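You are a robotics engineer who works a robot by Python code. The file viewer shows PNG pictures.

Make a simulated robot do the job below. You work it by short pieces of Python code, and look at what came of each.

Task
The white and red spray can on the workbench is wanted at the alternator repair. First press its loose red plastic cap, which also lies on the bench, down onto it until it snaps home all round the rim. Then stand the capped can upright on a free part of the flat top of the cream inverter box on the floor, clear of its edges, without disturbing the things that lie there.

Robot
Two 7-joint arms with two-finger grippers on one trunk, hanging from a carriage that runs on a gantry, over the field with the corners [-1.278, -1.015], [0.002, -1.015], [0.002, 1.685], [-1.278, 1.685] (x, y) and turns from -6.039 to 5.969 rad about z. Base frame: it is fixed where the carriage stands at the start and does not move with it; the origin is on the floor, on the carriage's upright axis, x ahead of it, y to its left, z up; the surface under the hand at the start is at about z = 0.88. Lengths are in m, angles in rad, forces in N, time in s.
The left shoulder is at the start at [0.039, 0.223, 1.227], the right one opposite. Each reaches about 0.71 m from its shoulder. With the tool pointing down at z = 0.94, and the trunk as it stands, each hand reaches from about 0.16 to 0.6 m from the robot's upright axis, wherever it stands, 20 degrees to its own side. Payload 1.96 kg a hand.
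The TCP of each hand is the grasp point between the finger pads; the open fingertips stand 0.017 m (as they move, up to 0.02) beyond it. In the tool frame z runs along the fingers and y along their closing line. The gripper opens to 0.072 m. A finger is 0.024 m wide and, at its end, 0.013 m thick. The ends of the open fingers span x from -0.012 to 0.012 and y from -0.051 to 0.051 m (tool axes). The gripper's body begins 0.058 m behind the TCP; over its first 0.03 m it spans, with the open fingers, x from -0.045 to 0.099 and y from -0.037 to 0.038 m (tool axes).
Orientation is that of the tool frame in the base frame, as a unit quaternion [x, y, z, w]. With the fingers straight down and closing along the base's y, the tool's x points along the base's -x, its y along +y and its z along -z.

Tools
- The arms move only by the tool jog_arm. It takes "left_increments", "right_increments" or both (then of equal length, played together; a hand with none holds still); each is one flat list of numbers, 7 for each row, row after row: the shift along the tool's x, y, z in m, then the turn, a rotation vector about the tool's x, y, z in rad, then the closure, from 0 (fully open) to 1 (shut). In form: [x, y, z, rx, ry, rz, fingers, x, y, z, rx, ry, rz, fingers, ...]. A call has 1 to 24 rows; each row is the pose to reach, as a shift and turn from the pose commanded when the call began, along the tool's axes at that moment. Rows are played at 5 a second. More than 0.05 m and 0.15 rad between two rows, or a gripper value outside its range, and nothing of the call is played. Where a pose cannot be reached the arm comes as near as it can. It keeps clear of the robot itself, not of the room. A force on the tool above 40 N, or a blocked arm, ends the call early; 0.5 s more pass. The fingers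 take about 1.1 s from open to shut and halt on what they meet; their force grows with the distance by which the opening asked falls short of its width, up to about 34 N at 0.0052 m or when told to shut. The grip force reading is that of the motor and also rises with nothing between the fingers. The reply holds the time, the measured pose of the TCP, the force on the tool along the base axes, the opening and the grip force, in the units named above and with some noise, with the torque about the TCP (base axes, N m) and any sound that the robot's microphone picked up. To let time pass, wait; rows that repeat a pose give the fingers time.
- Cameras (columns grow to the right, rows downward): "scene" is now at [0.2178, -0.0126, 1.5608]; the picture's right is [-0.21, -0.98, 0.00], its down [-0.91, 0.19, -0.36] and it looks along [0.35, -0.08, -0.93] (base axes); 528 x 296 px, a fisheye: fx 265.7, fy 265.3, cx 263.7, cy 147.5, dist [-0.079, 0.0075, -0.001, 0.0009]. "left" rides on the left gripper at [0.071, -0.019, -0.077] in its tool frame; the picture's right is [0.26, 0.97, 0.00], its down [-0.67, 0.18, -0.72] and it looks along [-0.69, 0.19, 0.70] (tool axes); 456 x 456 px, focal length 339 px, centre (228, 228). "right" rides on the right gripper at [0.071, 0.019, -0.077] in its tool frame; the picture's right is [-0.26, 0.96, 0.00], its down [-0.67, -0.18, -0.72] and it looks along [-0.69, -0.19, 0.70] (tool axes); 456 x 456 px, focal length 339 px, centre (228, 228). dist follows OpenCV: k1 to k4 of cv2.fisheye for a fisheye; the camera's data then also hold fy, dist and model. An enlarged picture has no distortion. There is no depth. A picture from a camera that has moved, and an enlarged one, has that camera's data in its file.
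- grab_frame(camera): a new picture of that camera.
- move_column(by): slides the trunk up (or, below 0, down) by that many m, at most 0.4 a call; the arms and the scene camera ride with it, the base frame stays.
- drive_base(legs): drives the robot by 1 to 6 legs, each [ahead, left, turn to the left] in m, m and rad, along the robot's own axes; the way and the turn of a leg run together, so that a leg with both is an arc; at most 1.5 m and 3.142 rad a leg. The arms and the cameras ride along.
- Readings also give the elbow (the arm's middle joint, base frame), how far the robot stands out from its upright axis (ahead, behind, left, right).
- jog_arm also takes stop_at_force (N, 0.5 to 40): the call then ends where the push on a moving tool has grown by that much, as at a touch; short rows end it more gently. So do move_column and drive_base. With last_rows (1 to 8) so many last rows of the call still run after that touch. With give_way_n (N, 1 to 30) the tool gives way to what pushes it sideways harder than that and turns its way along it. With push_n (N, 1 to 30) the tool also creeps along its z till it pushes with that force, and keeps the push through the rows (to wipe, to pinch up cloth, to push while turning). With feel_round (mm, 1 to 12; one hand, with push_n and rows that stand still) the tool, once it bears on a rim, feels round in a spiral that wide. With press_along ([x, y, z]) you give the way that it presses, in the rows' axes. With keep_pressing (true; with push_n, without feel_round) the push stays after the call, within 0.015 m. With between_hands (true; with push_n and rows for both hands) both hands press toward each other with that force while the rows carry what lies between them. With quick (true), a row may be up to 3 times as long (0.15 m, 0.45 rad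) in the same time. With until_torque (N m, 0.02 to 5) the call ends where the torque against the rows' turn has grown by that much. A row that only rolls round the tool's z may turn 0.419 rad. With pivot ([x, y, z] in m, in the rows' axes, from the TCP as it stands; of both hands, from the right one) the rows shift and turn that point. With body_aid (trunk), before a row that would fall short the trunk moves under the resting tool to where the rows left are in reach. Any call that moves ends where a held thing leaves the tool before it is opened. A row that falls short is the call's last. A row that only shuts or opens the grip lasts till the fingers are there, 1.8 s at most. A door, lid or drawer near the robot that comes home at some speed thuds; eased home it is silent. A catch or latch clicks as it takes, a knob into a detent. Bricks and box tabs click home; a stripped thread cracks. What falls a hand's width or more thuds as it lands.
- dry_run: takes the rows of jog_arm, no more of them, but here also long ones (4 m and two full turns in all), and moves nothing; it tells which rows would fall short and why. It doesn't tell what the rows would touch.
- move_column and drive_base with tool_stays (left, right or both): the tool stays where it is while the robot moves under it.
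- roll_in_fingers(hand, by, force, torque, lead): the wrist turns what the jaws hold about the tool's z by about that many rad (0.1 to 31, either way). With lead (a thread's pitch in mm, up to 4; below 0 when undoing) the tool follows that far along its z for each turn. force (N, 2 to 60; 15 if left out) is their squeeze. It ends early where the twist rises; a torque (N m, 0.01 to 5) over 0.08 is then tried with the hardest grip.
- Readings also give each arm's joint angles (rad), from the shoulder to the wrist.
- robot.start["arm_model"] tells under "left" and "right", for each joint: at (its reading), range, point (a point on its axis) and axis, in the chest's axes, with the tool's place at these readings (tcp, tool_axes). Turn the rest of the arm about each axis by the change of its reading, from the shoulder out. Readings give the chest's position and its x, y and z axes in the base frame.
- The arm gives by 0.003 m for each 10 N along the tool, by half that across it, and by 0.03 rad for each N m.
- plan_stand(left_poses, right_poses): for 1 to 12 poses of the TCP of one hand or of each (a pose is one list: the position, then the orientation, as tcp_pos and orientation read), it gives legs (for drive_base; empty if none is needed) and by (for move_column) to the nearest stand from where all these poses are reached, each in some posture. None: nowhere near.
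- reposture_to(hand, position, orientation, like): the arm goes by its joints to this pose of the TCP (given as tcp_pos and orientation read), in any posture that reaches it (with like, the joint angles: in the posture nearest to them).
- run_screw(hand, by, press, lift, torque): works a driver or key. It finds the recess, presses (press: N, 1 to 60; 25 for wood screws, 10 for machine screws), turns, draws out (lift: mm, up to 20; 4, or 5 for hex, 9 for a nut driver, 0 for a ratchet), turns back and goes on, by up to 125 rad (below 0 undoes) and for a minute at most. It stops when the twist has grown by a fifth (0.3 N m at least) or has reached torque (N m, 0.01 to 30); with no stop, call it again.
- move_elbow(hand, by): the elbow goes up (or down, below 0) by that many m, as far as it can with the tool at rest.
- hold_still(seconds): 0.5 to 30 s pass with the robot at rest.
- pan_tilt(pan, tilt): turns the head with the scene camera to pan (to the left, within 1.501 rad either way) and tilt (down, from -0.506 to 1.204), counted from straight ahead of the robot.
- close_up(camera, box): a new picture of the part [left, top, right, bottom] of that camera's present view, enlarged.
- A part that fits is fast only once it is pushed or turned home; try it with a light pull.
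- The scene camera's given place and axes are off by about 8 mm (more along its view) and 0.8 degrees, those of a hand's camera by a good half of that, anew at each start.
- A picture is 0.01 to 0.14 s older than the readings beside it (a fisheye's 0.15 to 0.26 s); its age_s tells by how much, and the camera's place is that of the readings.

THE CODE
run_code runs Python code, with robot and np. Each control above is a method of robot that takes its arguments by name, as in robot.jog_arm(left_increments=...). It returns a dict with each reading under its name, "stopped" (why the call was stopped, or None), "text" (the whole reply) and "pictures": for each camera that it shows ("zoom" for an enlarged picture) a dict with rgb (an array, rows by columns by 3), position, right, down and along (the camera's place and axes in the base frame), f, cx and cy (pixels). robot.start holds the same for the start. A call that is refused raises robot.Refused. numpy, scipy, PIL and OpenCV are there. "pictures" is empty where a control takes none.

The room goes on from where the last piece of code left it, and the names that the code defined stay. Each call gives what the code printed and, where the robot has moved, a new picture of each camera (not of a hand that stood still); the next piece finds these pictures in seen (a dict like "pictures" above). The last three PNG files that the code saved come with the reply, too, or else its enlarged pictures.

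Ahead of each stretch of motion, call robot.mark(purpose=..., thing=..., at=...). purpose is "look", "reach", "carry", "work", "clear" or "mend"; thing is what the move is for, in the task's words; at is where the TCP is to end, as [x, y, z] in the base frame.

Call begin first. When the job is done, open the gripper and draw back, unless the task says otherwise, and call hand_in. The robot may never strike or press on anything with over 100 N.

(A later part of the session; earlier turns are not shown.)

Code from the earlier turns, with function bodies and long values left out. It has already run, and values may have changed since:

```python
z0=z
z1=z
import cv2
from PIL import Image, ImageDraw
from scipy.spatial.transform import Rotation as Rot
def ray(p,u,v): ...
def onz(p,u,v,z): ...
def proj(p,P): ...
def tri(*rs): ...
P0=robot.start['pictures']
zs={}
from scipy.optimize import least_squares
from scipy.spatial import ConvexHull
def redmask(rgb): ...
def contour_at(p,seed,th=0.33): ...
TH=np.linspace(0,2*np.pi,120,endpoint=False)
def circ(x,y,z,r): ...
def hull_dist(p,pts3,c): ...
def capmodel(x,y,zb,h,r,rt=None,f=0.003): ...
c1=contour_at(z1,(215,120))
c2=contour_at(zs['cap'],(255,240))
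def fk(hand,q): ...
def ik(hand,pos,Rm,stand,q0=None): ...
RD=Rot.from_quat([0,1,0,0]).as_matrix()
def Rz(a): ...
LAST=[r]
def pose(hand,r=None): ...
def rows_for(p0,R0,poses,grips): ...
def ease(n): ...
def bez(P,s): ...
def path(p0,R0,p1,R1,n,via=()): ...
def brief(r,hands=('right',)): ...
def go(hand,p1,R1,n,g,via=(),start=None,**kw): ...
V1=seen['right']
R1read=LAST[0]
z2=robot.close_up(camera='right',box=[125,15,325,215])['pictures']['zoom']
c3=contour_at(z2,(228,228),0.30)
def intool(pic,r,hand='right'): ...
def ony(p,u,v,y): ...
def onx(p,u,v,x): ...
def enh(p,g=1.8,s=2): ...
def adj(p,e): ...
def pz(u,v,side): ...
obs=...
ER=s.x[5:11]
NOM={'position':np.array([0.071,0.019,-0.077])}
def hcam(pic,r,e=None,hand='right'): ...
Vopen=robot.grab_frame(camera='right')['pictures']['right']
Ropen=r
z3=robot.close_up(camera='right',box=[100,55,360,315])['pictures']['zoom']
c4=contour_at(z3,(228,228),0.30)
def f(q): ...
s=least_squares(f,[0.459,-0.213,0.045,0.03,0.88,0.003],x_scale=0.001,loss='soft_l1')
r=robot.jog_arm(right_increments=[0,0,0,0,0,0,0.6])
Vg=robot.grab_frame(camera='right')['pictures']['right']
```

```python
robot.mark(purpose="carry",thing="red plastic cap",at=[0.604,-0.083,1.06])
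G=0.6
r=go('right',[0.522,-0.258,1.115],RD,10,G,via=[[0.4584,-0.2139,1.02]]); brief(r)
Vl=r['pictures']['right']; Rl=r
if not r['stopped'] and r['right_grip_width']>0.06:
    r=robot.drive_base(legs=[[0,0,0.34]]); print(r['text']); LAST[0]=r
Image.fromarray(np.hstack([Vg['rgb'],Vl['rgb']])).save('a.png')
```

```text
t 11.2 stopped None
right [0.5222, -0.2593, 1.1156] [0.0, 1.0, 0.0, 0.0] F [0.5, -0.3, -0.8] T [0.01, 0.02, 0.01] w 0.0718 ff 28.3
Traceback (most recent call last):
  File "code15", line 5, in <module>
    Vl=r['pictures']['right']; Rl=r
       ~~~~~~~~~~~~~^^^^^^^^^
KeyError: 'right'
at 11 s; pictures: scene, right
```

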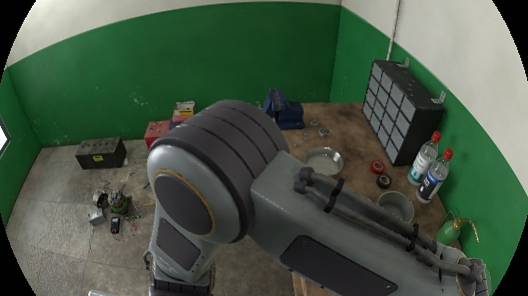

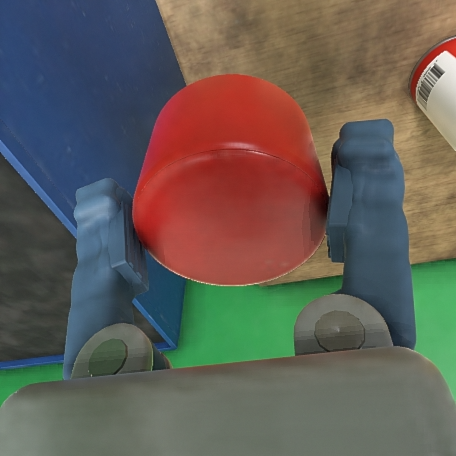

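```python
Vl=seen['right']; Rl=LAST[0]
z4=robot.close_up(camera='right',box=[100,55,360,315])['pictures']['zoom']
r=robot.drive_base(legs=[[0,0,0.34]]); print(r['text']); LAST[0]=r
```

```text
t: 12.7
left_tcp_pos: [0.3094, 0.1977, 1.2191]
left_orientation: [-0.168, 0.986, -0.001, -0.001]
left_ft_force: [0.3, 0.2, -0.9]
left_wrist_torque: [0.0, -0.02, -0.01]
left_grip_width: 0.0717
left_finger_force: 0.0
left_joint angles: [2.862, 0.014, 0.592, 1.731, 0.415, -1.15, 0.188]
left_elbow: [0.0551, 0.2442, 1.4718]
right_tcp_pos: [0.5785, -0.07, 1.1148]
right_orientation: [-0.168, 0.986, 0.0, 0.0]
right_ft_force: [-0.5, -0.6, 0.1]
right_wrist_torque: [-0.01, -0.01, -0.02]
right_grip_width: 0.0718
right_finger_force: 28.1
right_joint angles: [2.225, 0.033, -0.178, 1.038, -0.318, -1.175, 0.161]
right_elbow: [0.3251, -0.1365, 1.3654]
trunk travel left (down, up): [-0.55, 0.29]
robot x, y, heading: [-0.002, 0.0005, 0.344]
stands out: [0.569, 0.094, 0.284, 0.31]
chest position: [-0.0019, -0.0004, 1.2266]
chest axes: [[0.9431, 0.3325, 0.0], [-0.3325, 0.9431, -0.0001], [0.0, 0.0001, 1.0]]
head pan, tilt: [1.499, 0.75]
at 13 s; pictures: scene, right, left, 027_zoom.png
```

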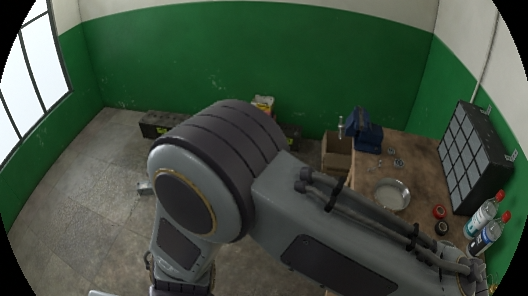

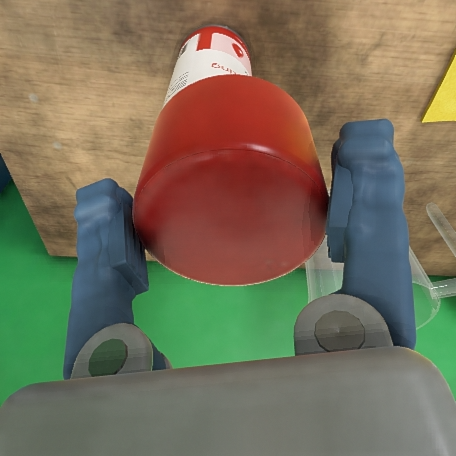

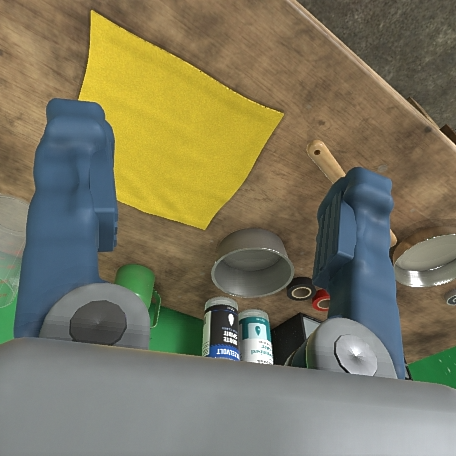

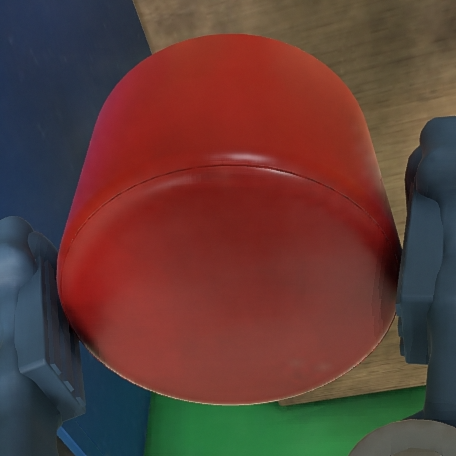

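```python
V2=seen['right']; R2=LAST[0]; s2pic=seen['scene']
z5=robot.close_up(camera='right',box=[150,5,270,125])['pictures']['zoom']
robot.mark(purpose="look",thing="spray can",at=list(R2['right_tcp_pos']))
r=robot.pan_tilt(pan=-0.5,tilt=1.0); LAST[0]=r
sp=robot.grab_frame(camera='scene')['pictures']['scene']
uv=proj(sp,[0.604,-0.083,1.0])[0]; print(uv)
z6=robot.close_up(camera='scene',box=[int(uv[0]-40),int(uv[1]-40),int(uv[0]+40),int(uv[1]+40)])['pictures']['zoom']
```

```text
[287.6168 139.5384]
at 15 s; pictures: scene, 030_zoom.png, 033_zoom.png
```

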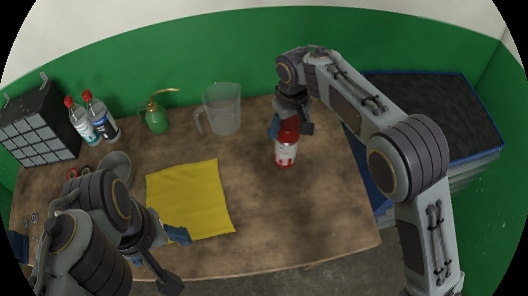

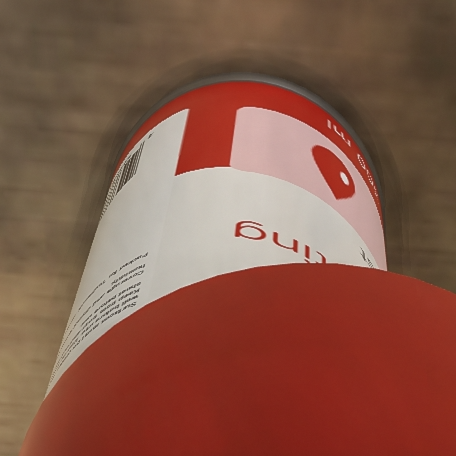

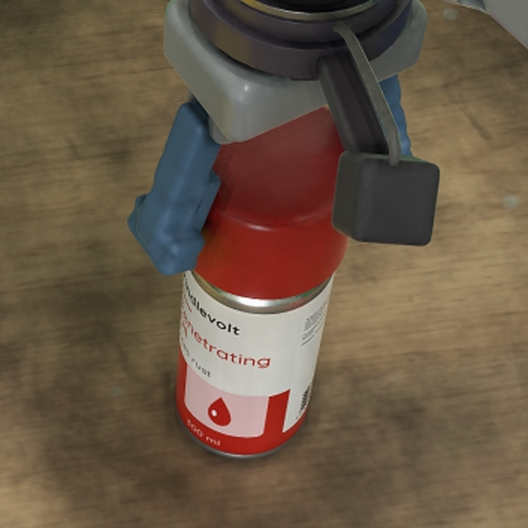

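```python
from scipy.ndimage import map_coordinates, gaussian_filter
def snap_edge(p,poly,half=6,step=6,sig=1.0):
    im=np.stack([gaussian_filter(p['rgb'][...,k].astype(float),sig) for k in range(3)],-1)
    poly=np.array(poly,float); out=[]
    for a,b in zip(poly[:-1],poly[1:]):
        L=np.linalg.norm(b-a); t=(b-a)/L; n=np.array([-t[1],t[0]])
        for s in np.arange(0,L,step):
            c=a+t*s; d=np.arange(-half,half+.01,0.25); pts=c+d[:,None]*n
            v=np.stack([map_coordinates(im[...,k],[pts[:,1],pts[:,0]],order=1) for k in range(3)],1)
            g=np.linalg.norm(np.gradient(v,axis=0),axis=1); out.append(pts[g.argmax()])
    return np.array(out)
eL=snap_edge(z5,[(48,392),(75,305),(102,215),(116,170)],5)
eR=snap_edge(z5,[(386,262),(383,215),(378,185)],5)
eB=snap_edge(z5,[(122,153),(145,120),(170,99),(200,85),(235,80),(270,84),(305,97),(335,118),(360,146)],4)
def show(p,sets,name,s=2):
    im=Image.fromarray(p['rgb']).resize((p['rgb'].shape[1]*s,p['rgb'].shape[0]*s),Image.LANCZOS); d=ImageDraw.Draw(im)
    for pts,col in sets:
        for u,v in pts: d.ellipse([(u+.5)*s-1.2,(v+.5)*s-1.2,(u+.5)*s+1.2,(v+.5)*s+1.2],fill=col)
    im.save(name)
h5=hcam(z5,R2)
def canmodel(x,y,r,zb,zt=1.003): return np.vstack([circ(x,y,zb,r),circ(x,y,zt,r)])
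for zb in (0.880,0.883,0.886):
    f=lambda q: hull_dist(h5,canmodel(q[0],q[1],q[2],zb),np.vstack([eL,eR,eB]))
    s=least_squares(f,[0.604,-0.083,0.03],x_scale=0.001,loss='soft_l1'); print(zb,s.x,np.std(s.fun))
show(z5,[(np.vstack([eL,eR,eB]),'lime'),(proj(h5,canmodel(*s.x,zb)),'blue')],'a.png')
# cap in tool frame
c5=contour_at(z4,(228,228),0.25)
tz=dict(z4); tz.update(adj(NOM,ER))
def capT(q,r=0.0306,h=None):
    M=capmodel(0,0,0,q[5],r,r,0.004); M[:,2]=q[5]-M[:,2]   # top at z=0, rim at +h
    return M@Rot.from_rotvec([q[3],q[4],0]).as_matrix().T+q[:3]
f=lambda q: hull_dist(tz,capT(q),c5)+0.5
s=least_squares(f,[0,0,-0.007,0,0,0.044],x_scale=0.001,loss='soft_l1'); print(s.x,np.std(s.fun), 'rim centre',s.x[:3]+Rot.from_rotvec([s.x[3],s.x[4],0]).apply([0,0,s.x[5]]))
show(z4,[(c5[::5],'lime'),(proj(tz,capT(s.x)),'blue')],'b.png')
```

```text
0.88 [ 0.6183 -0.0808  0.0323] 1.3773294155781546
0.883 [ 0.6172 -0.0807  0.032 ] 1.3773294152156703
0.886 [ 0.6161 -0.0807  0.0317] 1.3773294154342839
[ 0.0004  0.0002 -0.0062 -0.0225  0.0211  0.044 ] 5.347431127950812 rim centre [0.0013 0.0012 0.0377]
at 15 s; pictures: a.png, b.png
```

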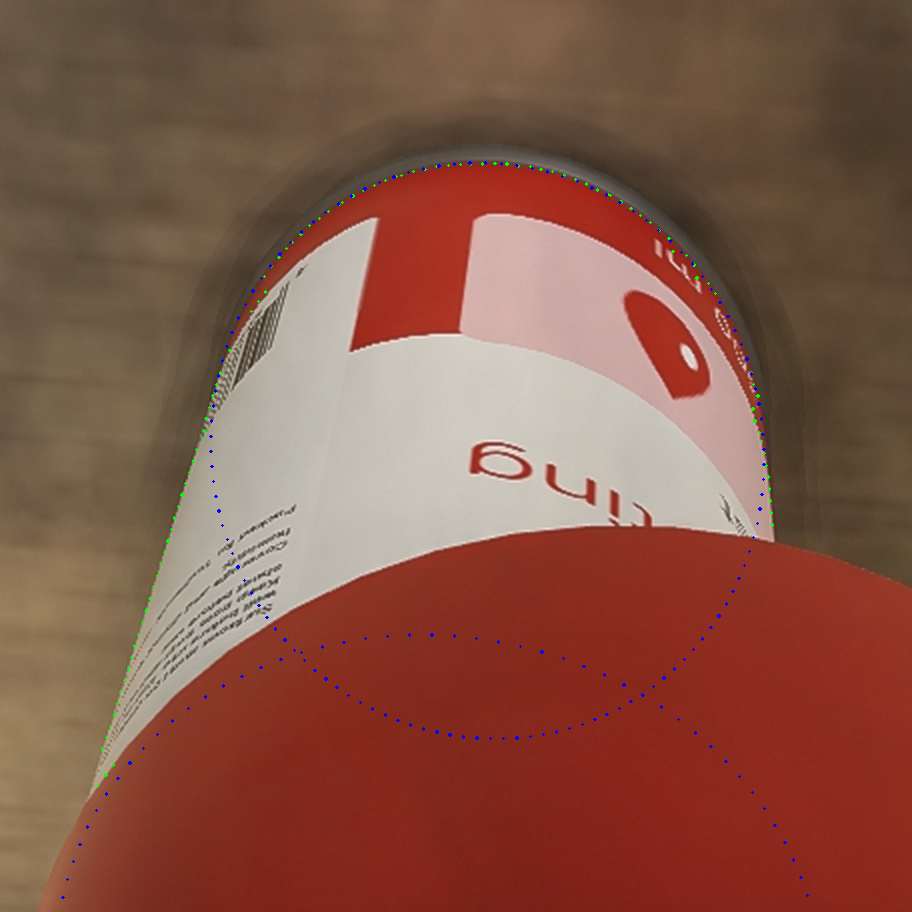

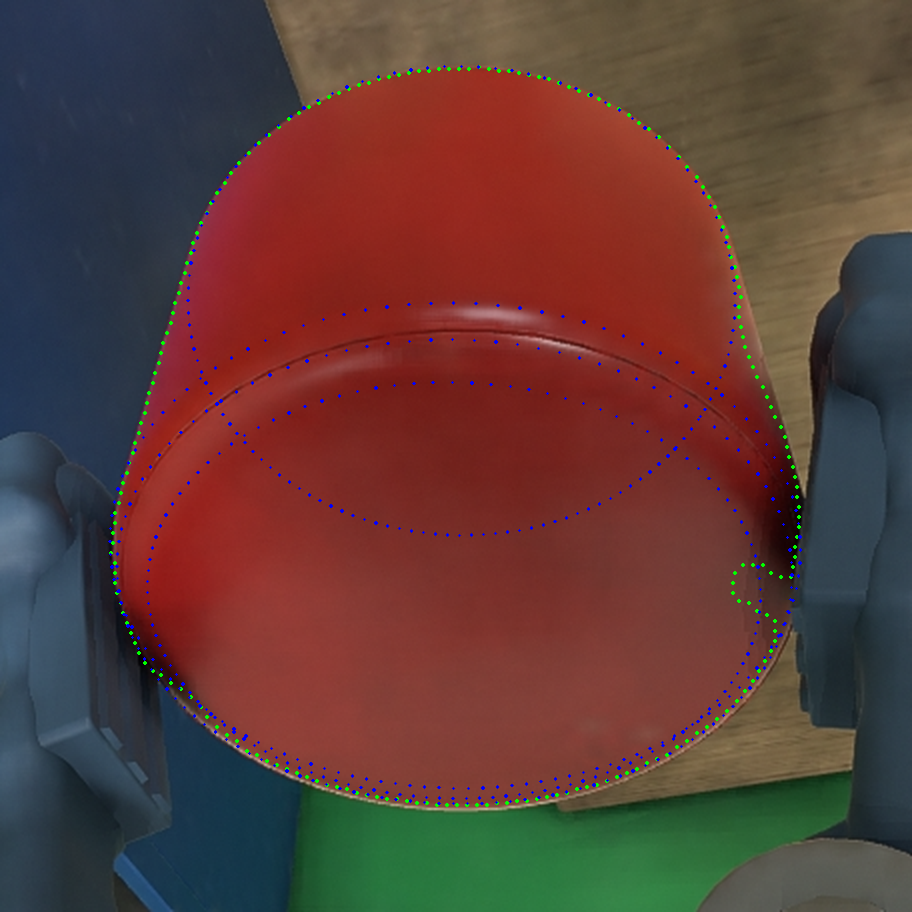

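```python
views={'r0':(P0['right'],robot.start),'r1':(V1,R1read),'r2':(Vopen,Ropen),'r3':(Vl,Rl),'r4':(V2,R2)}
cams={k:hcam(p,r) for k,(p,r) in views.items()}
cams['s0']=P0['scene']; cams['z0']=z0; cams['s1']=sp; cams['l0']=P0['left']; cams['l1']=robot.grab_frame(camera='left')['pictures']['left']
zsb=robot.close_up(camera='scene',box=[220,90,380,250])['pictures']['zoom']; cams['z1']=zsb
X0,X1,Y0,Y1,RES=0.30,0.85,-0.36,0.30,0.001
gx,gy=np.meshgrid(np.arange(X0,X1,RES),np.arange(Y0,Y1,RES),indexing='ij')
def ortho(p,z=0.88):
    P=np.stack([gx.ravel(),gy.ravel(),np.full(gx.size,z)],1)
    uv=proj(p,P).reshape(*gx.shape,2).astype(np.float32)
    front=((P-p['position'])@p['along']>0.01).reshape(gx.shape)
    im=cv2.remap(p['rgb'],uv[...,0],uv[...,1],cv2.INTER_CUBIC); im[~front]=0
    return im
O={k:ortho(p) for k,p in cams.items()}
Image.fromarray(np.vstack([np.hstack([O['r0'],O['r1'],O['r3']]),np.hstack([O['r4'],O['z0'],O['z1']])])).save('o.png')
```

```text
at 15 s; pictures: o.png
```

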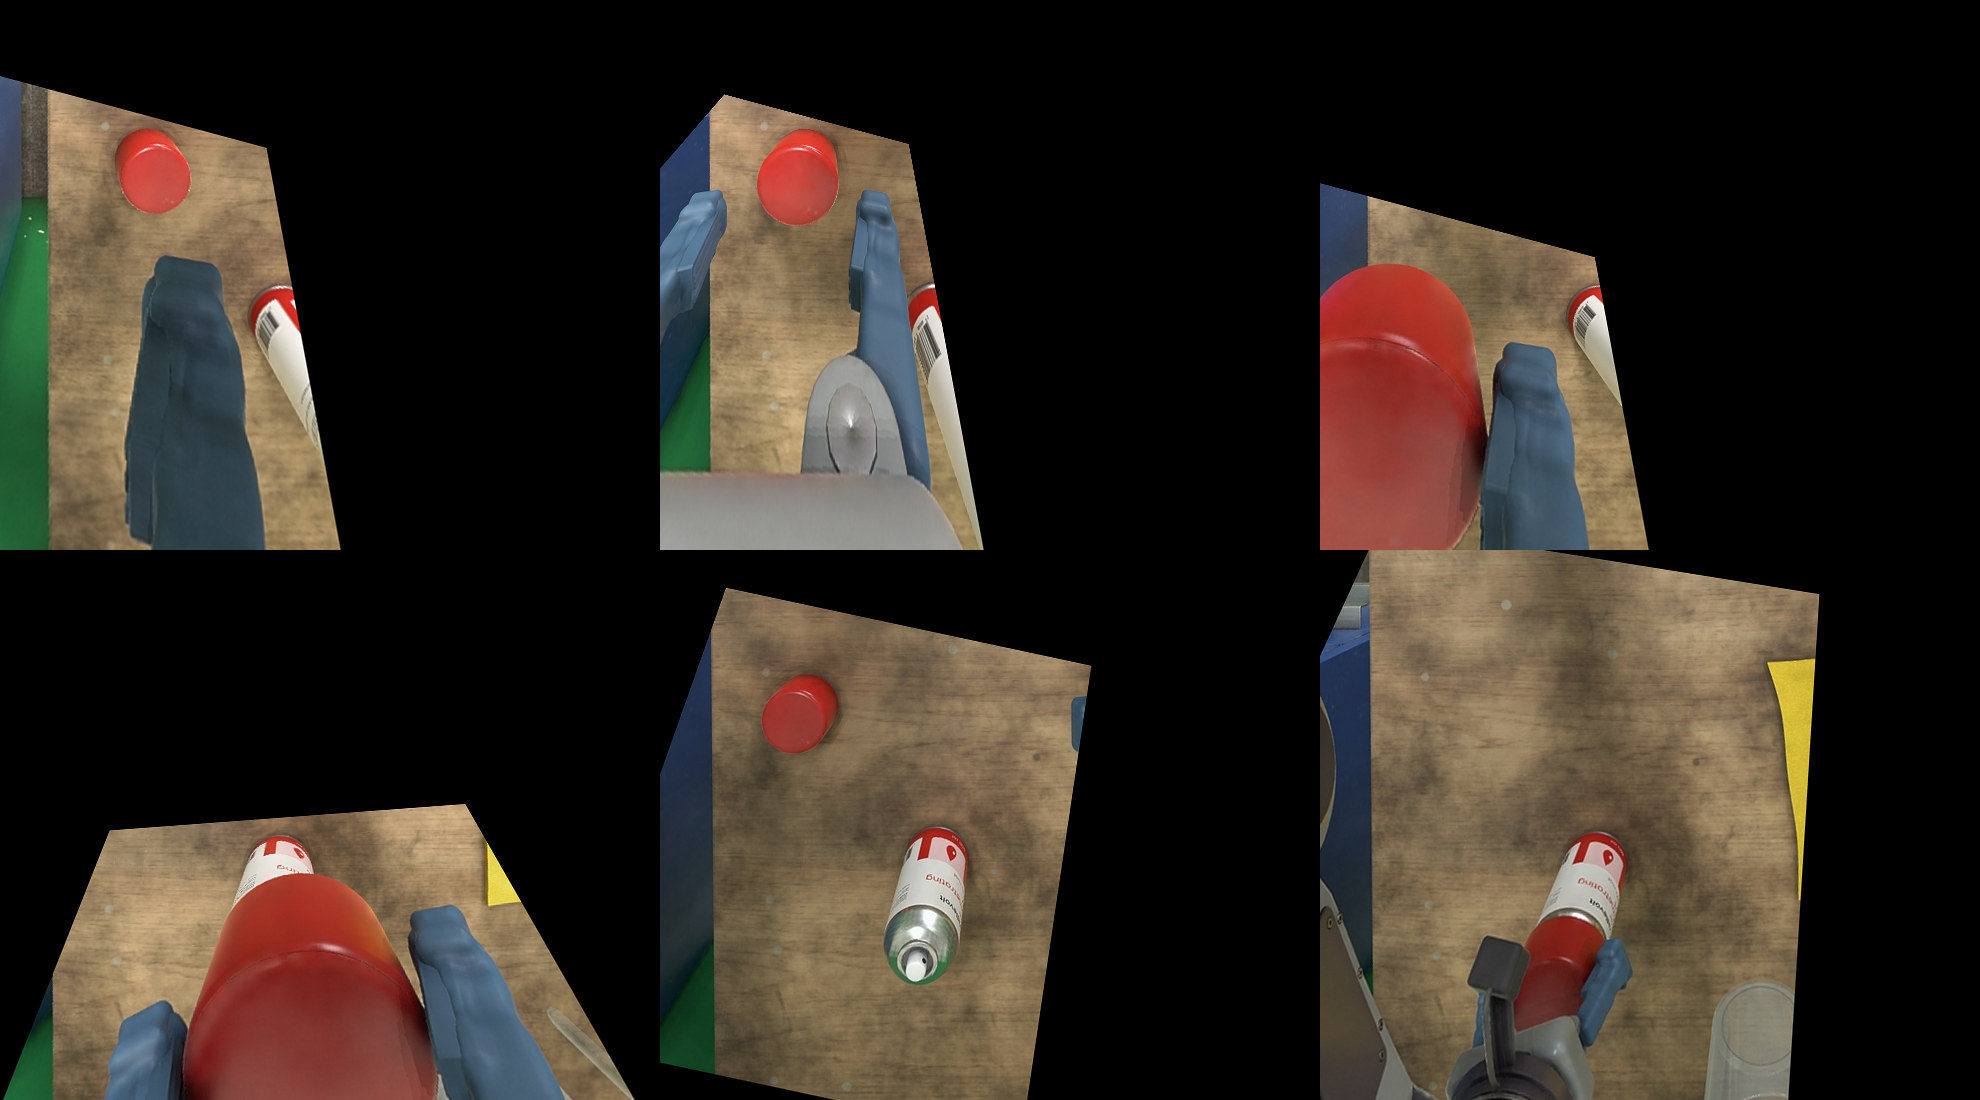

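```python
def benchmask(im):
    a=cv2.GaussianBlur(im,(0,0),1).astype(float); R_,G_,B_=a[...,0],a[...,1],a[...,2]
    return (R_>G_*1.05)&(R_<G_*1.5)&(G_>B_*1.1)&(G_<B_*1.9)&(R_>40)
def hp(im):
    g=np.log(im.astype(np.float32).mean(2)+10); return cv2.GaussianBlur(g,(0,0),1.0)-cv2.GaussianBlur(g,(0,0),5)
H={k:hp(v) for k,v in O.items()}; Mk={k:cv2.erode(benchmask(v).astype(np.uint8),np.ones((41,41),np.uint8),borderValue=0) for k,v in O.items()}
def match(a,b,S=12,W=15):
    out=[]
    for i in range(30,gx.shape[0]-30,14):
        for j in range(30,gx.shape[1]-30,14):
            if not(Mk[a][i,j] and Mk[b][i,j]): continue
            t=H[a][i-W:i+W+1,j-W:j+W+1]; s=H[b][i-W-S:i+W+S+1,j-W-S:j+W+S+1]
            c=cv2.matchTemplate(s,t,cv2.TM_CCOEFF_NORMED); u,v=np.unravel_index(c.argmax(),c.shape)
            if c.max()<0.65 or min(u,v)<1 or max(u,v)>2*S-1: continue
            du=0.5*(c[u-1,v]-c[u+1,v])/(c[u-1,v]-2*c[u,v]+c[u+1,v]); dv=0.5*(c[u,v-1]-c[u,v+1])/(c[u,v-1]-2*c[u,v]+c[u,v+1])
            Pa=np.array([gx[i,j],gy[i,j],0.88]); Pb=Pa+np.array([u+du-S,v+dv-S,0])*RES
            out.append(np.r_[proj(cams[a],Pa)[0],proj(cams[b],Pb)[0],(Pb-Pa)[:2]])
    return np.array(out)
keys=['r0','r1','r2','r3','r4','z0','z1']; MT={}
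for i,a in enumerate(keys):
    for b in keys[i+1:]:
        m=match(a,b)
        if len(m)>=3: MT[a,b]=m; print(a,b,len(m),np.median(m[:,4:],0)*1000,np.std(m[:,4:],0)*1000)
```

```text
r0 r1 56 [-4.1394 -0.8395] [1.5885 0.5241]
r0 r2 15 [-6.4206  1.0725] [0.6278 0.4758]
r0 r3 9 [-0.429  -1.8197] [0.4965 0.4684]
r0 r4 16 [-1.076  1.738] [0.5622 0.2126]
r0 z0 57 [-7.1254  1.4377] [1.5175 2.1217]
r0 z1 91 [-2.3542  0.8206] [1.9219 1.7766]
r1 r2 20 [-3.0198  2.1644] [0.2121 0.1954]
r1 r3 3 [2.8637 0.9118] [0.0797 0.1575]
r1 r4 30 [4.4056 2.9329] [0.4069 0.2076]
r1 z0 56 [-5.1357  3.0683] [0.5174 0.4462]
r1 z1 76 [-0.0469  2.0855] [0.3392 0.4103]
r2 z0 20 [-1.8844  0.8886] [0.1803 0.1752]
r2 z1 20 [ 3.223  -0.1822] [0.2281 0.1946]
r3 r4 6 [0.2125 1.957 ] [0.3295 0.1659]
r3 z0 23 [-8.5441  0.9844] [0.5926 0.8802]
r3 z1 24 [-3.3757  0.1406] [0.5983 0.8482]
r4 z0 64 [-10.0086  -0.3019] [0.6454 1.3076]
r4 z1 82 [-4.8786 -1.3976] [0.5004 2.2085]
z0 z1 340 [ 4.9017 -0.6883] [0.2858 0.3002]
at 15 s; pictures: none, as the robot has not moved
```

```python
def hullpoly(p,M):
    uv=proj(p,M); h=ConvexHull(uv); v=uv[h.vertices]; return np.vstack([v,v[:1]])
def resample(poly,step=6):
    d=np.r_[0,np.cumsum(np.linalg.norm(np.diff(poly,axis=0),axis=1))]; s=np.arange(0,d[-1],step)
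    return np.stack([np.interp(s,d,poly[:,0]),np.interp(s,d,poly[:,1])],1)
def cap_edges(p,c,half=4):
    h=ConvexHull(c); v=c[h.vertices]; return snap_edge(p,resample(np.vstack([v,v[:1]]),8),half,8,0.8)
e1=cap_edges(z1,c1,3); e3=cap_edges(z2,c3); e4=cap_edges(z3,c4); e5=cap_edges(z4,c5); e2=cap_edges(zs['cap'],c2)
ok=lambda e: e[~((e[:,1]>215)&(e[:,1]<350)&((e[:,0]<100)|(e[:,0]>370)))]
e4,e5=ok(e4),ok(e5)
# can edges in other views (red label's lower edge + side)
ec0=snap_edge(z1,[(376,312),(382,295),(396,276),(415,261),(436,253),(452,251)],3,4); es0=snap_edge(z1,[(385,340),(450,428)],4,5)
pc=zs['can']
es_s=np.vstack([snap_edge(pc,[(169,215),(182,375)],5),snap_edge(pc,[(352,215),(341,375)],5)])
eb_s=snap_edge(pc,[(192,403),(210,424),(235,437),(262,441),(290,436),(315,423),(332,402)],4)
def rays(p,uv):
    x=(uv[:,0]-p['cx'])/p['f']; y=(uv[:,1]-p['cy'])/p['f']
    return x[:,None]*p['right']+y[:,None]*p['down']+p['along']
def onzv(p,uv,z):
    d=rays(p,uv); return (p['position']+d*((z-p['position'][2])/d[:,2])[:,None])[:,:2]
hk=['r0','r1','r2','r3','r4']
def build(q):
    e=q[:6]; C={}
    for i,k in enumerate(hk): C[k]=adj(hcam(views[k][0],views[k][1],e),q[6+6*i:12+6*i])
    C['z0']=adj(cams['z0'],q[36:42]); C['z1']=adj(cams['z1'],q[42:48])
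    return C
def like(z,c):
    o=dict(z); o.update({k:c[k] for k in ('position','right','down','along')}); return o
def F(q,parts=False):
    C=build(q); zb,cx,cy,cr,ch,cf,cx2,cy2,nx,ny,nr,nl=q[48:60]; x0,y0,zz0,y1,zz1=q[60:65]; res={}
    for (a,b),m in MT.items():
        res[a+b]=((onzv(C[a],m[:,:2],zb)-onzv(C[b],m[:,2:4],zb))/0.0007).ravel()
    M=capmodel(cx,cy,zb,ch,cr,cr,cf)
    res['cap0']=hull_dist(like(z1,C['r0']),M,e1)/1.5; res['cap1']=hull_dist(like(z2,C['r1']),M,e3)/1.5; res['caps']=hull_dist(like(zs['cap'],C['z0']),M,e2)/2
    res['cap2']=hull_dist(like(z3,C['r2']),capmodel(cx2,cy2,zb,ch,cr,cr,cf),e4)/1.5
    p,R=pose('right',Ropen); res['cen']=np.array([(cy2-(p[1]+q[19]))/0.0004])
    N=canmodel(nx,ny,nr,zb+nl)
    res['can4']=hull_dist(like(z5,C['r4']),N,np.vstack([eL,eR,eB]))/1.5
    res['can0']=hull_dist(like(z1,C['r0']),N,np.vstack([ec0,es0]))/1.5
    res['cans']=hull_dist(like(pc,C['z0']),N,np.vstack([es_s,eb_s]))/2
    res['pad']=np.concatenate([(proj(adj(p_,q[:6]),{'rn':[x0,s_*y0,zz0],'rf':[-x0,s_*y0,zz0],'fn':[x0,s_*y1,zz1]}[ft])[0]-uv)/2 for c_,p_,s_,ft,uv in obs if c_==0])
    res['prior']=np.r_[q[:3]/0.003,q[3:6]/0.006,(q[6:36].reshape(5,6)/[0.001,0.001,0.001,0.003,0.003,0.003]).ravel(),(q[36:48].reshape(2,6)/[.008,.008,.01,.014,.014,.014]).ravel(),(zb-0.88)/0.005,(nl-0.004)/0.001]
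    return res if parts else np.concatenate(list(res.values()))
q0=np.r_[ER,np.zeros(42),0.88,0.459,-0.215,0.0308,0.044,0.0035,0.458,-0.2135,0.615,-0.081,0.031,0.004,0.0078,0.0292,-0.0164,0.0376,0.0116]
sb=least_squares(F,q0,x_scale=0.001,loss='soft_l1',max_nfev=40)
qb=sb.x; sd=np.sqrt(np.diag(np.linalg.inv(sb.jac.T@sb.jac)))
print('mount',qb[:6],sd[:6]); print(qb[6:48].reshape(7,6)); print(qb[48:60],sd[48:60]); print(qb[60:])
print({k:round(float(np.sqrt(np.mean(v**2))),2) for k,v in F(qb,True).items()})
```

```text
mount [0.0022 0.0016 0.0002 0.0098 0.0016 0.0018] [0.0015 0.0005 0.0028 0.0017 0.0017 0.0028]
[[-0.0001 -0.0003 -0.0007 -0.0009  0.      0.    ]
 [-0.0003  0.0013  0.0007 -0.0006  0.0006 -0.0002]
 [ 0.0003 -0.0005  0.0004 -0.0004  0.     -0.0005]
 [ 0.0004  0.0001 -0.0006  0.      0.0003  0.0002]
 [-0.0002 -0.0004  0.0001 -0.0004 -0.0006  0.0016]
 [ 0.0007  0.0119  0.0156 -0.0078 -0.0002 -0.0084]
 [-0.0036  0.0124  0.0135 -0.0058 -0.0014 -0.008 ]]
[ 0.8746  0.4622 -0.2156  0.0322  0.0457  0.0049  0.4617 -0.2145  0.6191
 -0.0824  0.032   0.0046] [0.003  0.0017 0.0007 0.0001 0.0005 0.0006 0.0017 0.0008 0.0019 0.0009
 0.0001 0.0004]
[ 0.0077  0.0289 -0.0158  0.0371  0.0119]
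{'r0r1': 0.24, 'r0r2': 0.14, 'r0r3': 0.25, 'r0r4': 0.22, 'r0z0': 0.16, 'r0z1': 0.15, 'r1r2': 0.09, 'r1r3': 0.08, 'r1r4': 0.1, 'r1z0': 0.18, 'r1z1': 0.14, 'r2z0': 0.11, 'r2z1': 0.1, 'r3r4': 0.4, 'r3z0': 0.16, 'r3z1': 0.16, 'r4z0': 0.11, 'r4z1': 0.12, 'z0z1': 0.12, 'cap0': 0.83, 'cap1': 0.61, 'caps': 0.51, 'cap2': 0.42, 'cen': 0.29, 'can4': 0.89, 'can0': 0.52, 'cans': 0.67, 'pad': 0.27, 'prior': 0.63}
at 15 s; pictures: none, as the robot has not moved
```

```python
C=build(qb); ER=qb[:6]; zb=qb[48]; CAN=qb[56:58]
cs=like(pc,C['z0'])
def zat(p,uv,xy):
    o,d=ray(p,*uv); t=((np.array(xy)-o[:2])@d[:2])/(d[:2]@d[:2]); P=o+t*d; return P
n=(CAN-cs['position'][:2]); n/=np.linalg.norm(n)
print('label top',zat(cs,(261,267),CAN-n*0.032),'nozzle top',zat(cs,(258,130),CAN))
print('cup',zat(cs,(258,193),CAN-n*0.0155))
cl=zs['lcan']; print(tri(ray(cs,258,130),ray(cl,108,381)))
# held cap in the tool frame
tz=dict(z4); tz.update(adj(NOM,ER))
def capT(q,r=qb[51],h=qb[52],f=qb[53]):
    M=capmodel(0,0,0,h,r,r,f); M[:,2]=h-M[:,2]
    return M@Rot.from_rotvec([q[3],q[4],0]).as_matrix().T+q[:3]
for e,nm in ((e4,'open'),(e5,'held')):
    s=least_squares(lambda q: hull_dist(tz,capT(q),e),[0,0,-0.007,0,0],x_scale=0.001,loss='soft_l1')
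    rim=s.x[:3]+Rot.from_rotvec([s.x[3],s.x[4],0]).apply([0,0,qb[52]]); print(nm,s.x,np.std(s.fun),'rim',rim)
CAPT=s.x; RIM=rim
p,R=pose('right'); print(p,Rot.from_matrix(R@RD.T).as_rotvec())
RT=Rz(0.3375)@RD
tgt=np.r_[CAN,0]-RT@RIM; print('tcp xy',tgt)
rows=rows_for(p,R,[(np.r_[tgt[:2],z],RT) for z in (1.10,1.06,1.03,1.02)],[G]*4)
print(robot.dry_run(right_increments=rows)['text'])
print(ik('right',np.r_[tgt[:2],1.035],RT,(-0.002,0,0.339,1.2266)))
```

```text
label top [ 0.5878 -0.076   1.0019] nozzle top [ 0.6192 -0.082   1.0343]
cup [ 0.6041 -0.0787  1.0211]
(array([ 0.6199, -0.0839,  1.0311]), [np.float64(0.001989951407640714), np.float64(0.001989951407640612)])
open [-0.0032 -0.0001 -0.0023 -0.0013  0.0034] 0.6287183589116847 rim [-0.003  -0.      0.0434]
held [-0.0035 -0.0003 -0.0029 -0.0062  0.0196] 0.6919339668222351 rim [-0.0026  0.      0.0427]
[ 0.5785 -0.0695  1.1147] [0.     0.     0.3375]
tcp xy [ 0.6167 -0.0833  0.0427]
every row is in reach
(array([ 1.8919,  0.1122, -0.1233,  0.693 , -0.221 , -1.1894,  0.0618]), np.float64(1.022383098441696e-06), np.float64(4.594049811353984e-06))
at 15 s; pictures: scene
```

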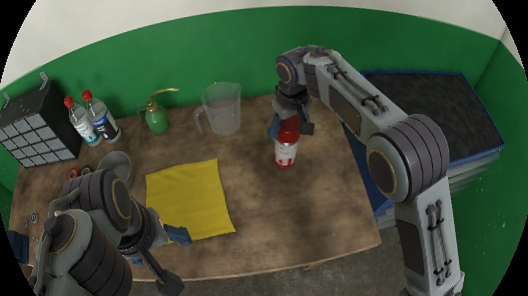

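```python
robot.mark(purpose="carry",thing="red plastic cap",at=[0.6167,-0.0833,1.045])
r=go('right',[0.6167,-0.0833,1.060],RT,8,G,via=[[0.6167,-0.0833,1.115],[0.6167,-0.0833,1.10]]); brief(r); R3=r
z7=robot.close_up(camera='right',box=[110,0,350,240])['pictures']['zoom']
uv=proj(sp,[0.612,-0.083,1.0])[0]
z8=robot.close_up(camera='scene',box=[int(uv[0]-30),int(uv[1]-30),int(uv[0]+30),int(uv[1]+30)])['pictures']['zoom']
```

```text
t 17.2 stopped None
right [0.6176, -0.0834, 1.0606] [-0.168, 0.986, 0.0, 0.0] F [-0.1, -0.4, 0.1] T [-0.04, -0.01, 0.02] w 0.0718 ff 27.7
at 17 s; pictures: scene, right, 040_zoom.png, 041_zoom.png
```

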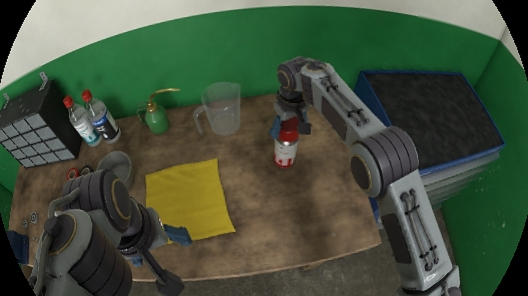

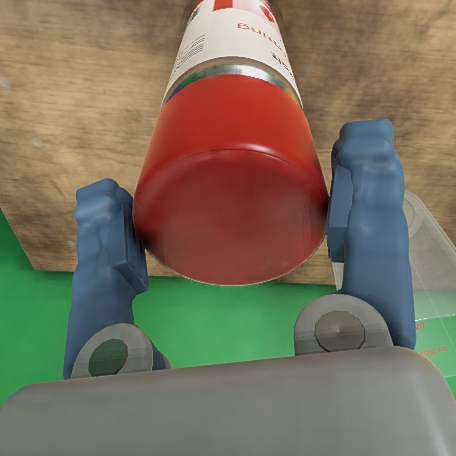

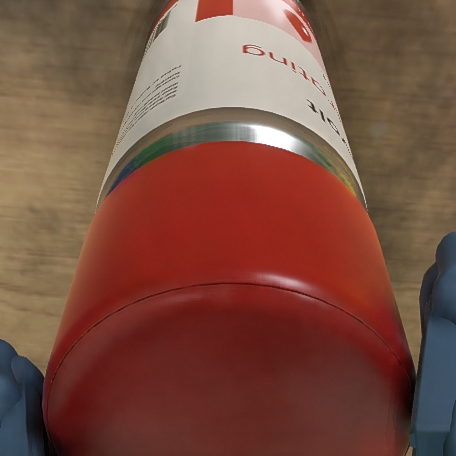

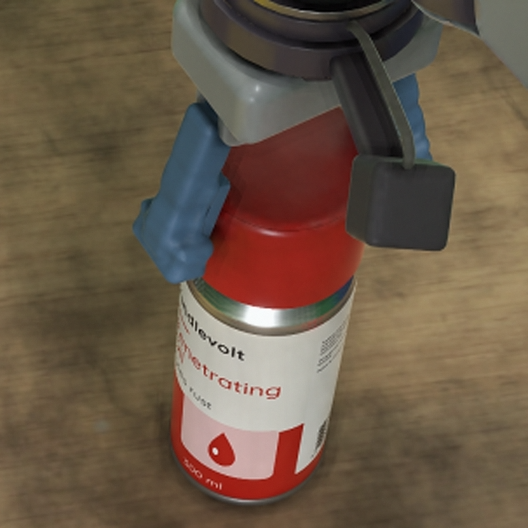

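```python
t7=dict(z7); t7.update(adj(NOM,ER))
eCs=np.vstack([snap_edge(z7,[(98,200),(120,130),(150,40)],5),snap_edge(z7,[(366,205),(346,135),(325,70)],5)])
eLab=snap_edge(z7,[(104,182),(118,160),(142,136),(175,118),(205,109),(235,107),(270,112),(300,123),(330,145),(350,170)],3,5)
eRim=snap_edge(z7,[(108,197),(130,174),(160,155),(190,145),(230,140),(270,145),(305,158),(335,178),(355,199)],4,5)
eSide=np.vstack([snap_edge(z7,[(90,230),(55,340)],4),snap_edge(z7,[(378,245),(400,320)],4)])
def circ_dist(p,M,e): return hull_dist(p,M,e)
def fc(q):
    return np.r_[hull_dist(t7,np.vstack([circ(q[0],q[1],q[2],0.032),circ(q[0],q[1],q[2]+0.12,0.032)]),eCs),hull_dist(t7,circ(q[0],q[1],q[2],0.032),eLab)]
s=least_squares(fc,[-0.003,0,0.059],x_scale=0.001,loss='soft_l1'); print('can',s.x,np.std(s.fun)); canT=s.x
s=least_squares(lambda q: hull_dist(t7,np.vstack([circ(q[0],q[1],q[2],0.0322),circ(q[0],q[1],q[2]-0.04,0.0322)]),np.vstack([eRim,eSide])),[-0.003,0,0.043],x_scale=0.001,loss='soft_l1'); print('cap',s.x,np.std(s.fun))
p,R=pose('right',R3); print('can in base',p+R@canT, 'pred tool',R.T@(np.r_[CAN,1.002]-p))
show(z7,[(np.vstack([eCs,eLab,eRim,eSide]),'lime'),(proj(t7,circ(*canT,0.032)),'blue'),(proj(t7,circ(*s.x,0.0322)),'yellow')],'a.png')
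```

```text
can [-0.0022  0.0002  0.0583] 0.821321472484506
cap [-0.0029  0.      0.0431] 0.7408472481105621
can in base [ 0.6197 -0.0825  1.0023] pred tool [-0.0018  0.0005  0.0586]
at 17 s; pictures: a.png
```

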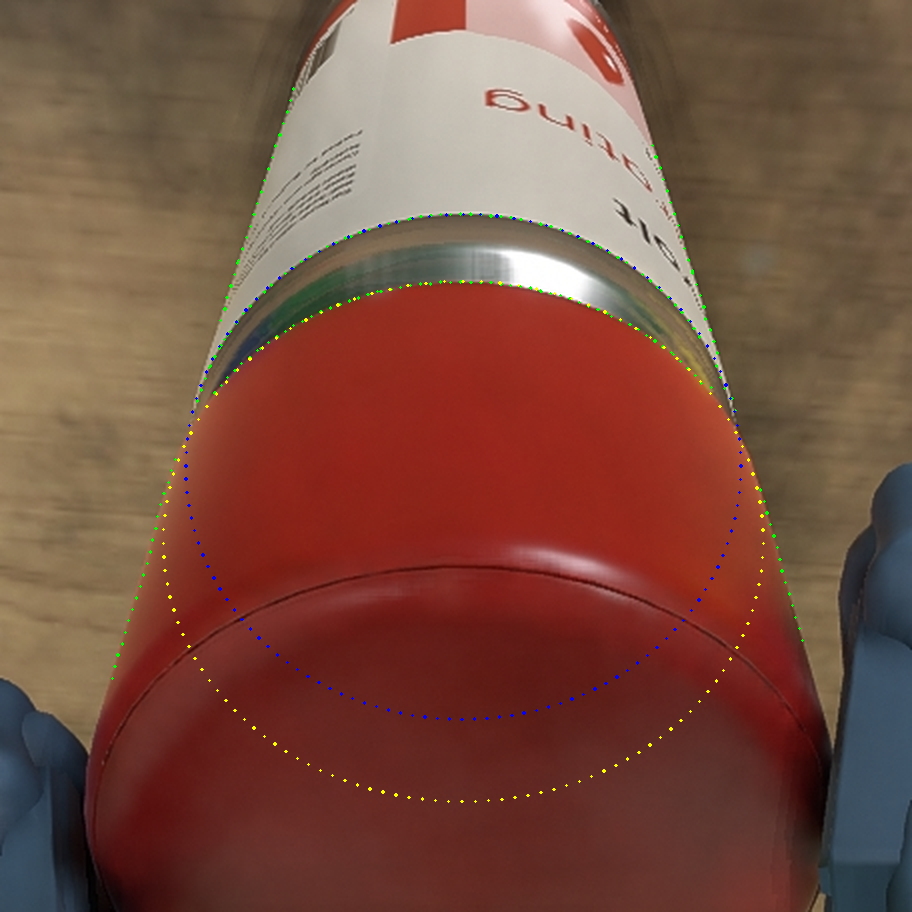

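```python
robot.mark(purpose="work",thing="red plastic cap",at=[0.6168,-0.0833,1.043])
rows=[]
for z in (0.004,0.008,0.011,0.013,0.015,0.017,0.019,0.021): rows+=[0.0007,0.0002,z,0,0,0,G]
r=robot.jog_arm(right_increments=rows,stop_at_force=5); print(r['text']); LAST[0]=r; R4=r
z9=robot.close_up(camera='right',box=[110,0,350,240])['pictures']['zoom']
```

```text
t: 19.0
left_tcp_pos: [0.3094, 0.198, 1.219]
left_orientation: [-0.168, 0.986, -0.001, -0.001]
left_ft_force: [-0.7, 0.7, -0.3]
left_wrist_torque: [0.03, 0.02, -0.05]
left_grip_width: 0.0717
left_finger_force: 0.0
left_joint angles: [2.862, 0.014, 0.592, 1.731, 0.415, -1.15, 0.188]
left_elbow: [0.0551, 0.2442, 1.4718]
right_tcp_pos: [0.6177, -0.0839, 1.047]
right_orientation: [-0.168, 0.986, 0.0, 0.001]
right_ft_force: [0.3, 0.1, -0.2]
right_wrist_torque: [0.03, 0.01, 0.05]
right_grip_width: 0.0718
right_finger_force: 28.1
right_joint angles: [1.922, 0.112, -0.143, 0.702, -0.271, -1.204, 0.101]
right_elbow: [0.3607, -0.1419, 1.2916]
right joints allow a turn about the tool's z of: [3.84, -3.491]
trunk travel left (down, up): [-0.55, 0.29]
robot x, y, heading: [-0.0019, 0.0005, 0.344]
stands out: [0.6, 0.094, 0.284, 0.335]
chest position: [-0.0019, -0.0003, 1.2265]
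chest axes: [[0.943, 0.3329, 0.0], [-0.3329, 0.943, 0.0], [0.0, 0.0, 1.0]]
head pan, tilt: [-0.497, 1.0]
stopped in row 7 (right hand): the force on the tool changed by as much as was asked; the commanded pose now lies on the row's line, as far along as the tool got
at 19 s; pictures: scene, right, 044_zoom.png
```

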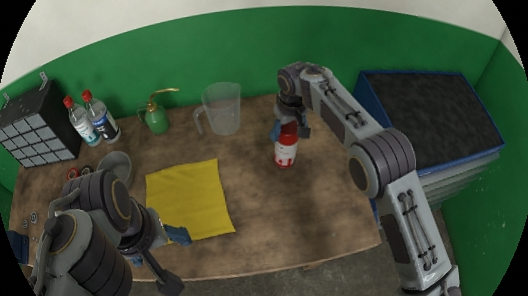

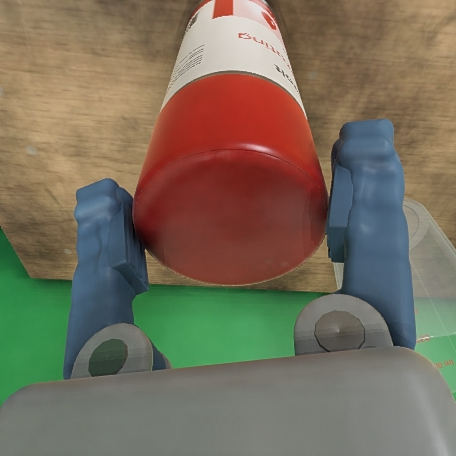

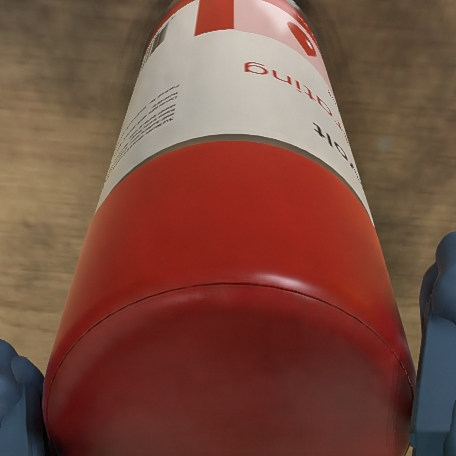

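```python
r=robot.jog_arm(right_increments=[0,0,0,0,0,0,G]*8,push_n=28); print(r['text']); LAST[0]=r; R5=r
z10=robot.close_up(camera='right',box=[110,0,350,240])['pictures']['zoom']
z11=robot.close_up(camera='scene',box=[int(uv[0]-30),int(uv[1]-30),int(uv[0]+30),int(uv[1]+30)])['pictures']['zoom']
```

```text
t: 20.9
left_tcp_pos: [0.3116, 0.1974, 1.2181]
left_orientation: [-0.168, 0.986, 0.0, 0.0]
left_ft_force: [0.0, 0.7, 0.5]
left_mean force: [-0.03, -0.08, 0.13]
left_wrist_torque: [0.03, -0.01, -0.04]
left_grip_width: 0.0717
left_finger_force: 0.1
left_joint angles: [2.862, 0.014, 0.592, 1.733, 0.415, -1.15, 0.188]
left_elbow: [0.0551, 0.2442, 1.4718]
right_tcp_pos: [0.6177, -0.0827, 1.0477]
right_orientation: [-0.169, 0.986, 0.002, 0.004]
right_ft_force: [-5.6, 0.3, 26.9]
right_mean force: [-5.28, 0.82, 23.13]
right_wrist_torque: [0.13, 0.0, 0.01]
right_grip_width: 0.0718
right_finger_force: 28.3
right_joint angles: [1.925, 0.112, -0.143, 0.712, -0.274, -1.192, 0.099]
right_elbow: [0.3593, -0.1454, 1.2905]
right joints allow a turn about the tool's z of: [3.84, -3.491]
trunk travel left (down, up): [-0.55, 0.29]
robot x, y, heading: [-0.002, 0.0005, 0.344]
stands out: [0.601, 0.094, 0.284, 0.335]
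chest position: [-0.0001, 0.0004, 1.226]
chest axes: [[0.943, 0.3328, 0.0009], [-0.3328, 0.943, -0.0005], [-0.001, 0.0002, 1.0]]
head pan, tilt: [-0.497, 1.0]
heard: snap
at 21 s; pictures: scene, 047_zoom.png, 048_zoom.png
```

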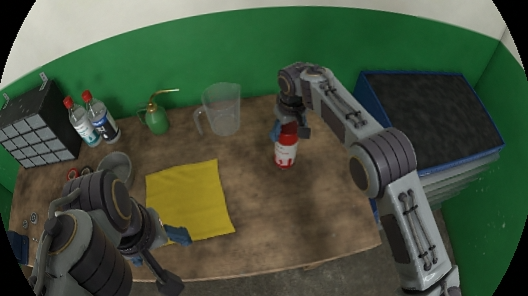

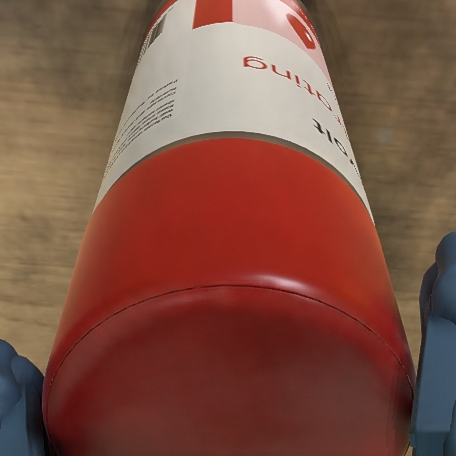

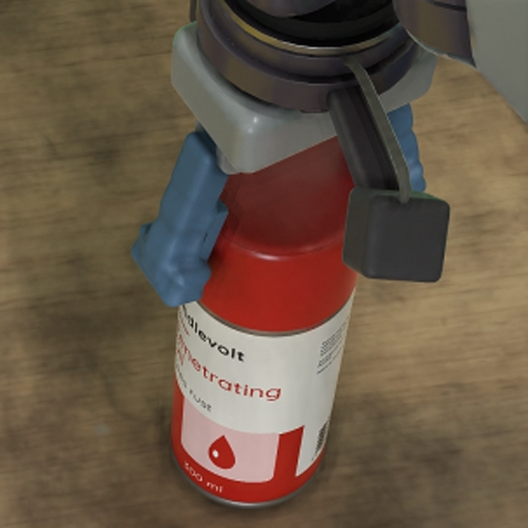

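```python
zc=robot.close_up(camera='right',box=[150,20,320,190])['pictures']['zoom']
def fitgap(z,lab0,rim0):
    t=dict(z); t.update(adj(NOM,ER))
    out=[]
    for c0,rad in ((lab0,0.032),(rim0,0.0322)):
        P=circ(*c0,rad); keep=np.abs(((TH-np.arctan2(0.02,0.076)+np.pi)%(2*np.pi))-np.pi)<np.radians(56)
        idx=np.argsort(((TH-0.25+np.pi)%(2*np.pi)))
        uvp=proj(t,P[idx][keep[idx]]); out.append(snap_edge(z,uvp,3,20,0.7))
    return t,out
for z,nm in ((z9,'touch'),(z10,'pressed')):
    t=dict(z); t.update(adj(NOM,ER))
    dy=0 if nm=='touch' else -2.5
    lab=snap_edge(z,np.array([(104,200),(125,175),(155,153),(190,139),(230,134),(270,138),(305,151),(335,172),(360,200)])+[0,dy],2.5,5,0.6)
    rim=snap_edge(z,np.array([(108,197),(130,174),(160,155),(190,145),(230,140),(270,145),(305,158),(335,178),(355,199)])+[0,dy*0.8+1],2.5,5,0.6)
    show(z,[(lab,'blue'),(rim,'lime')],nm+'.png')
Image.fromarray(zc['rgb']).resize((912,912),Image.LANCZOS).save('c.png')
```

```text
at 21 s; pictures: touch.png, pressed.png, c.png
```

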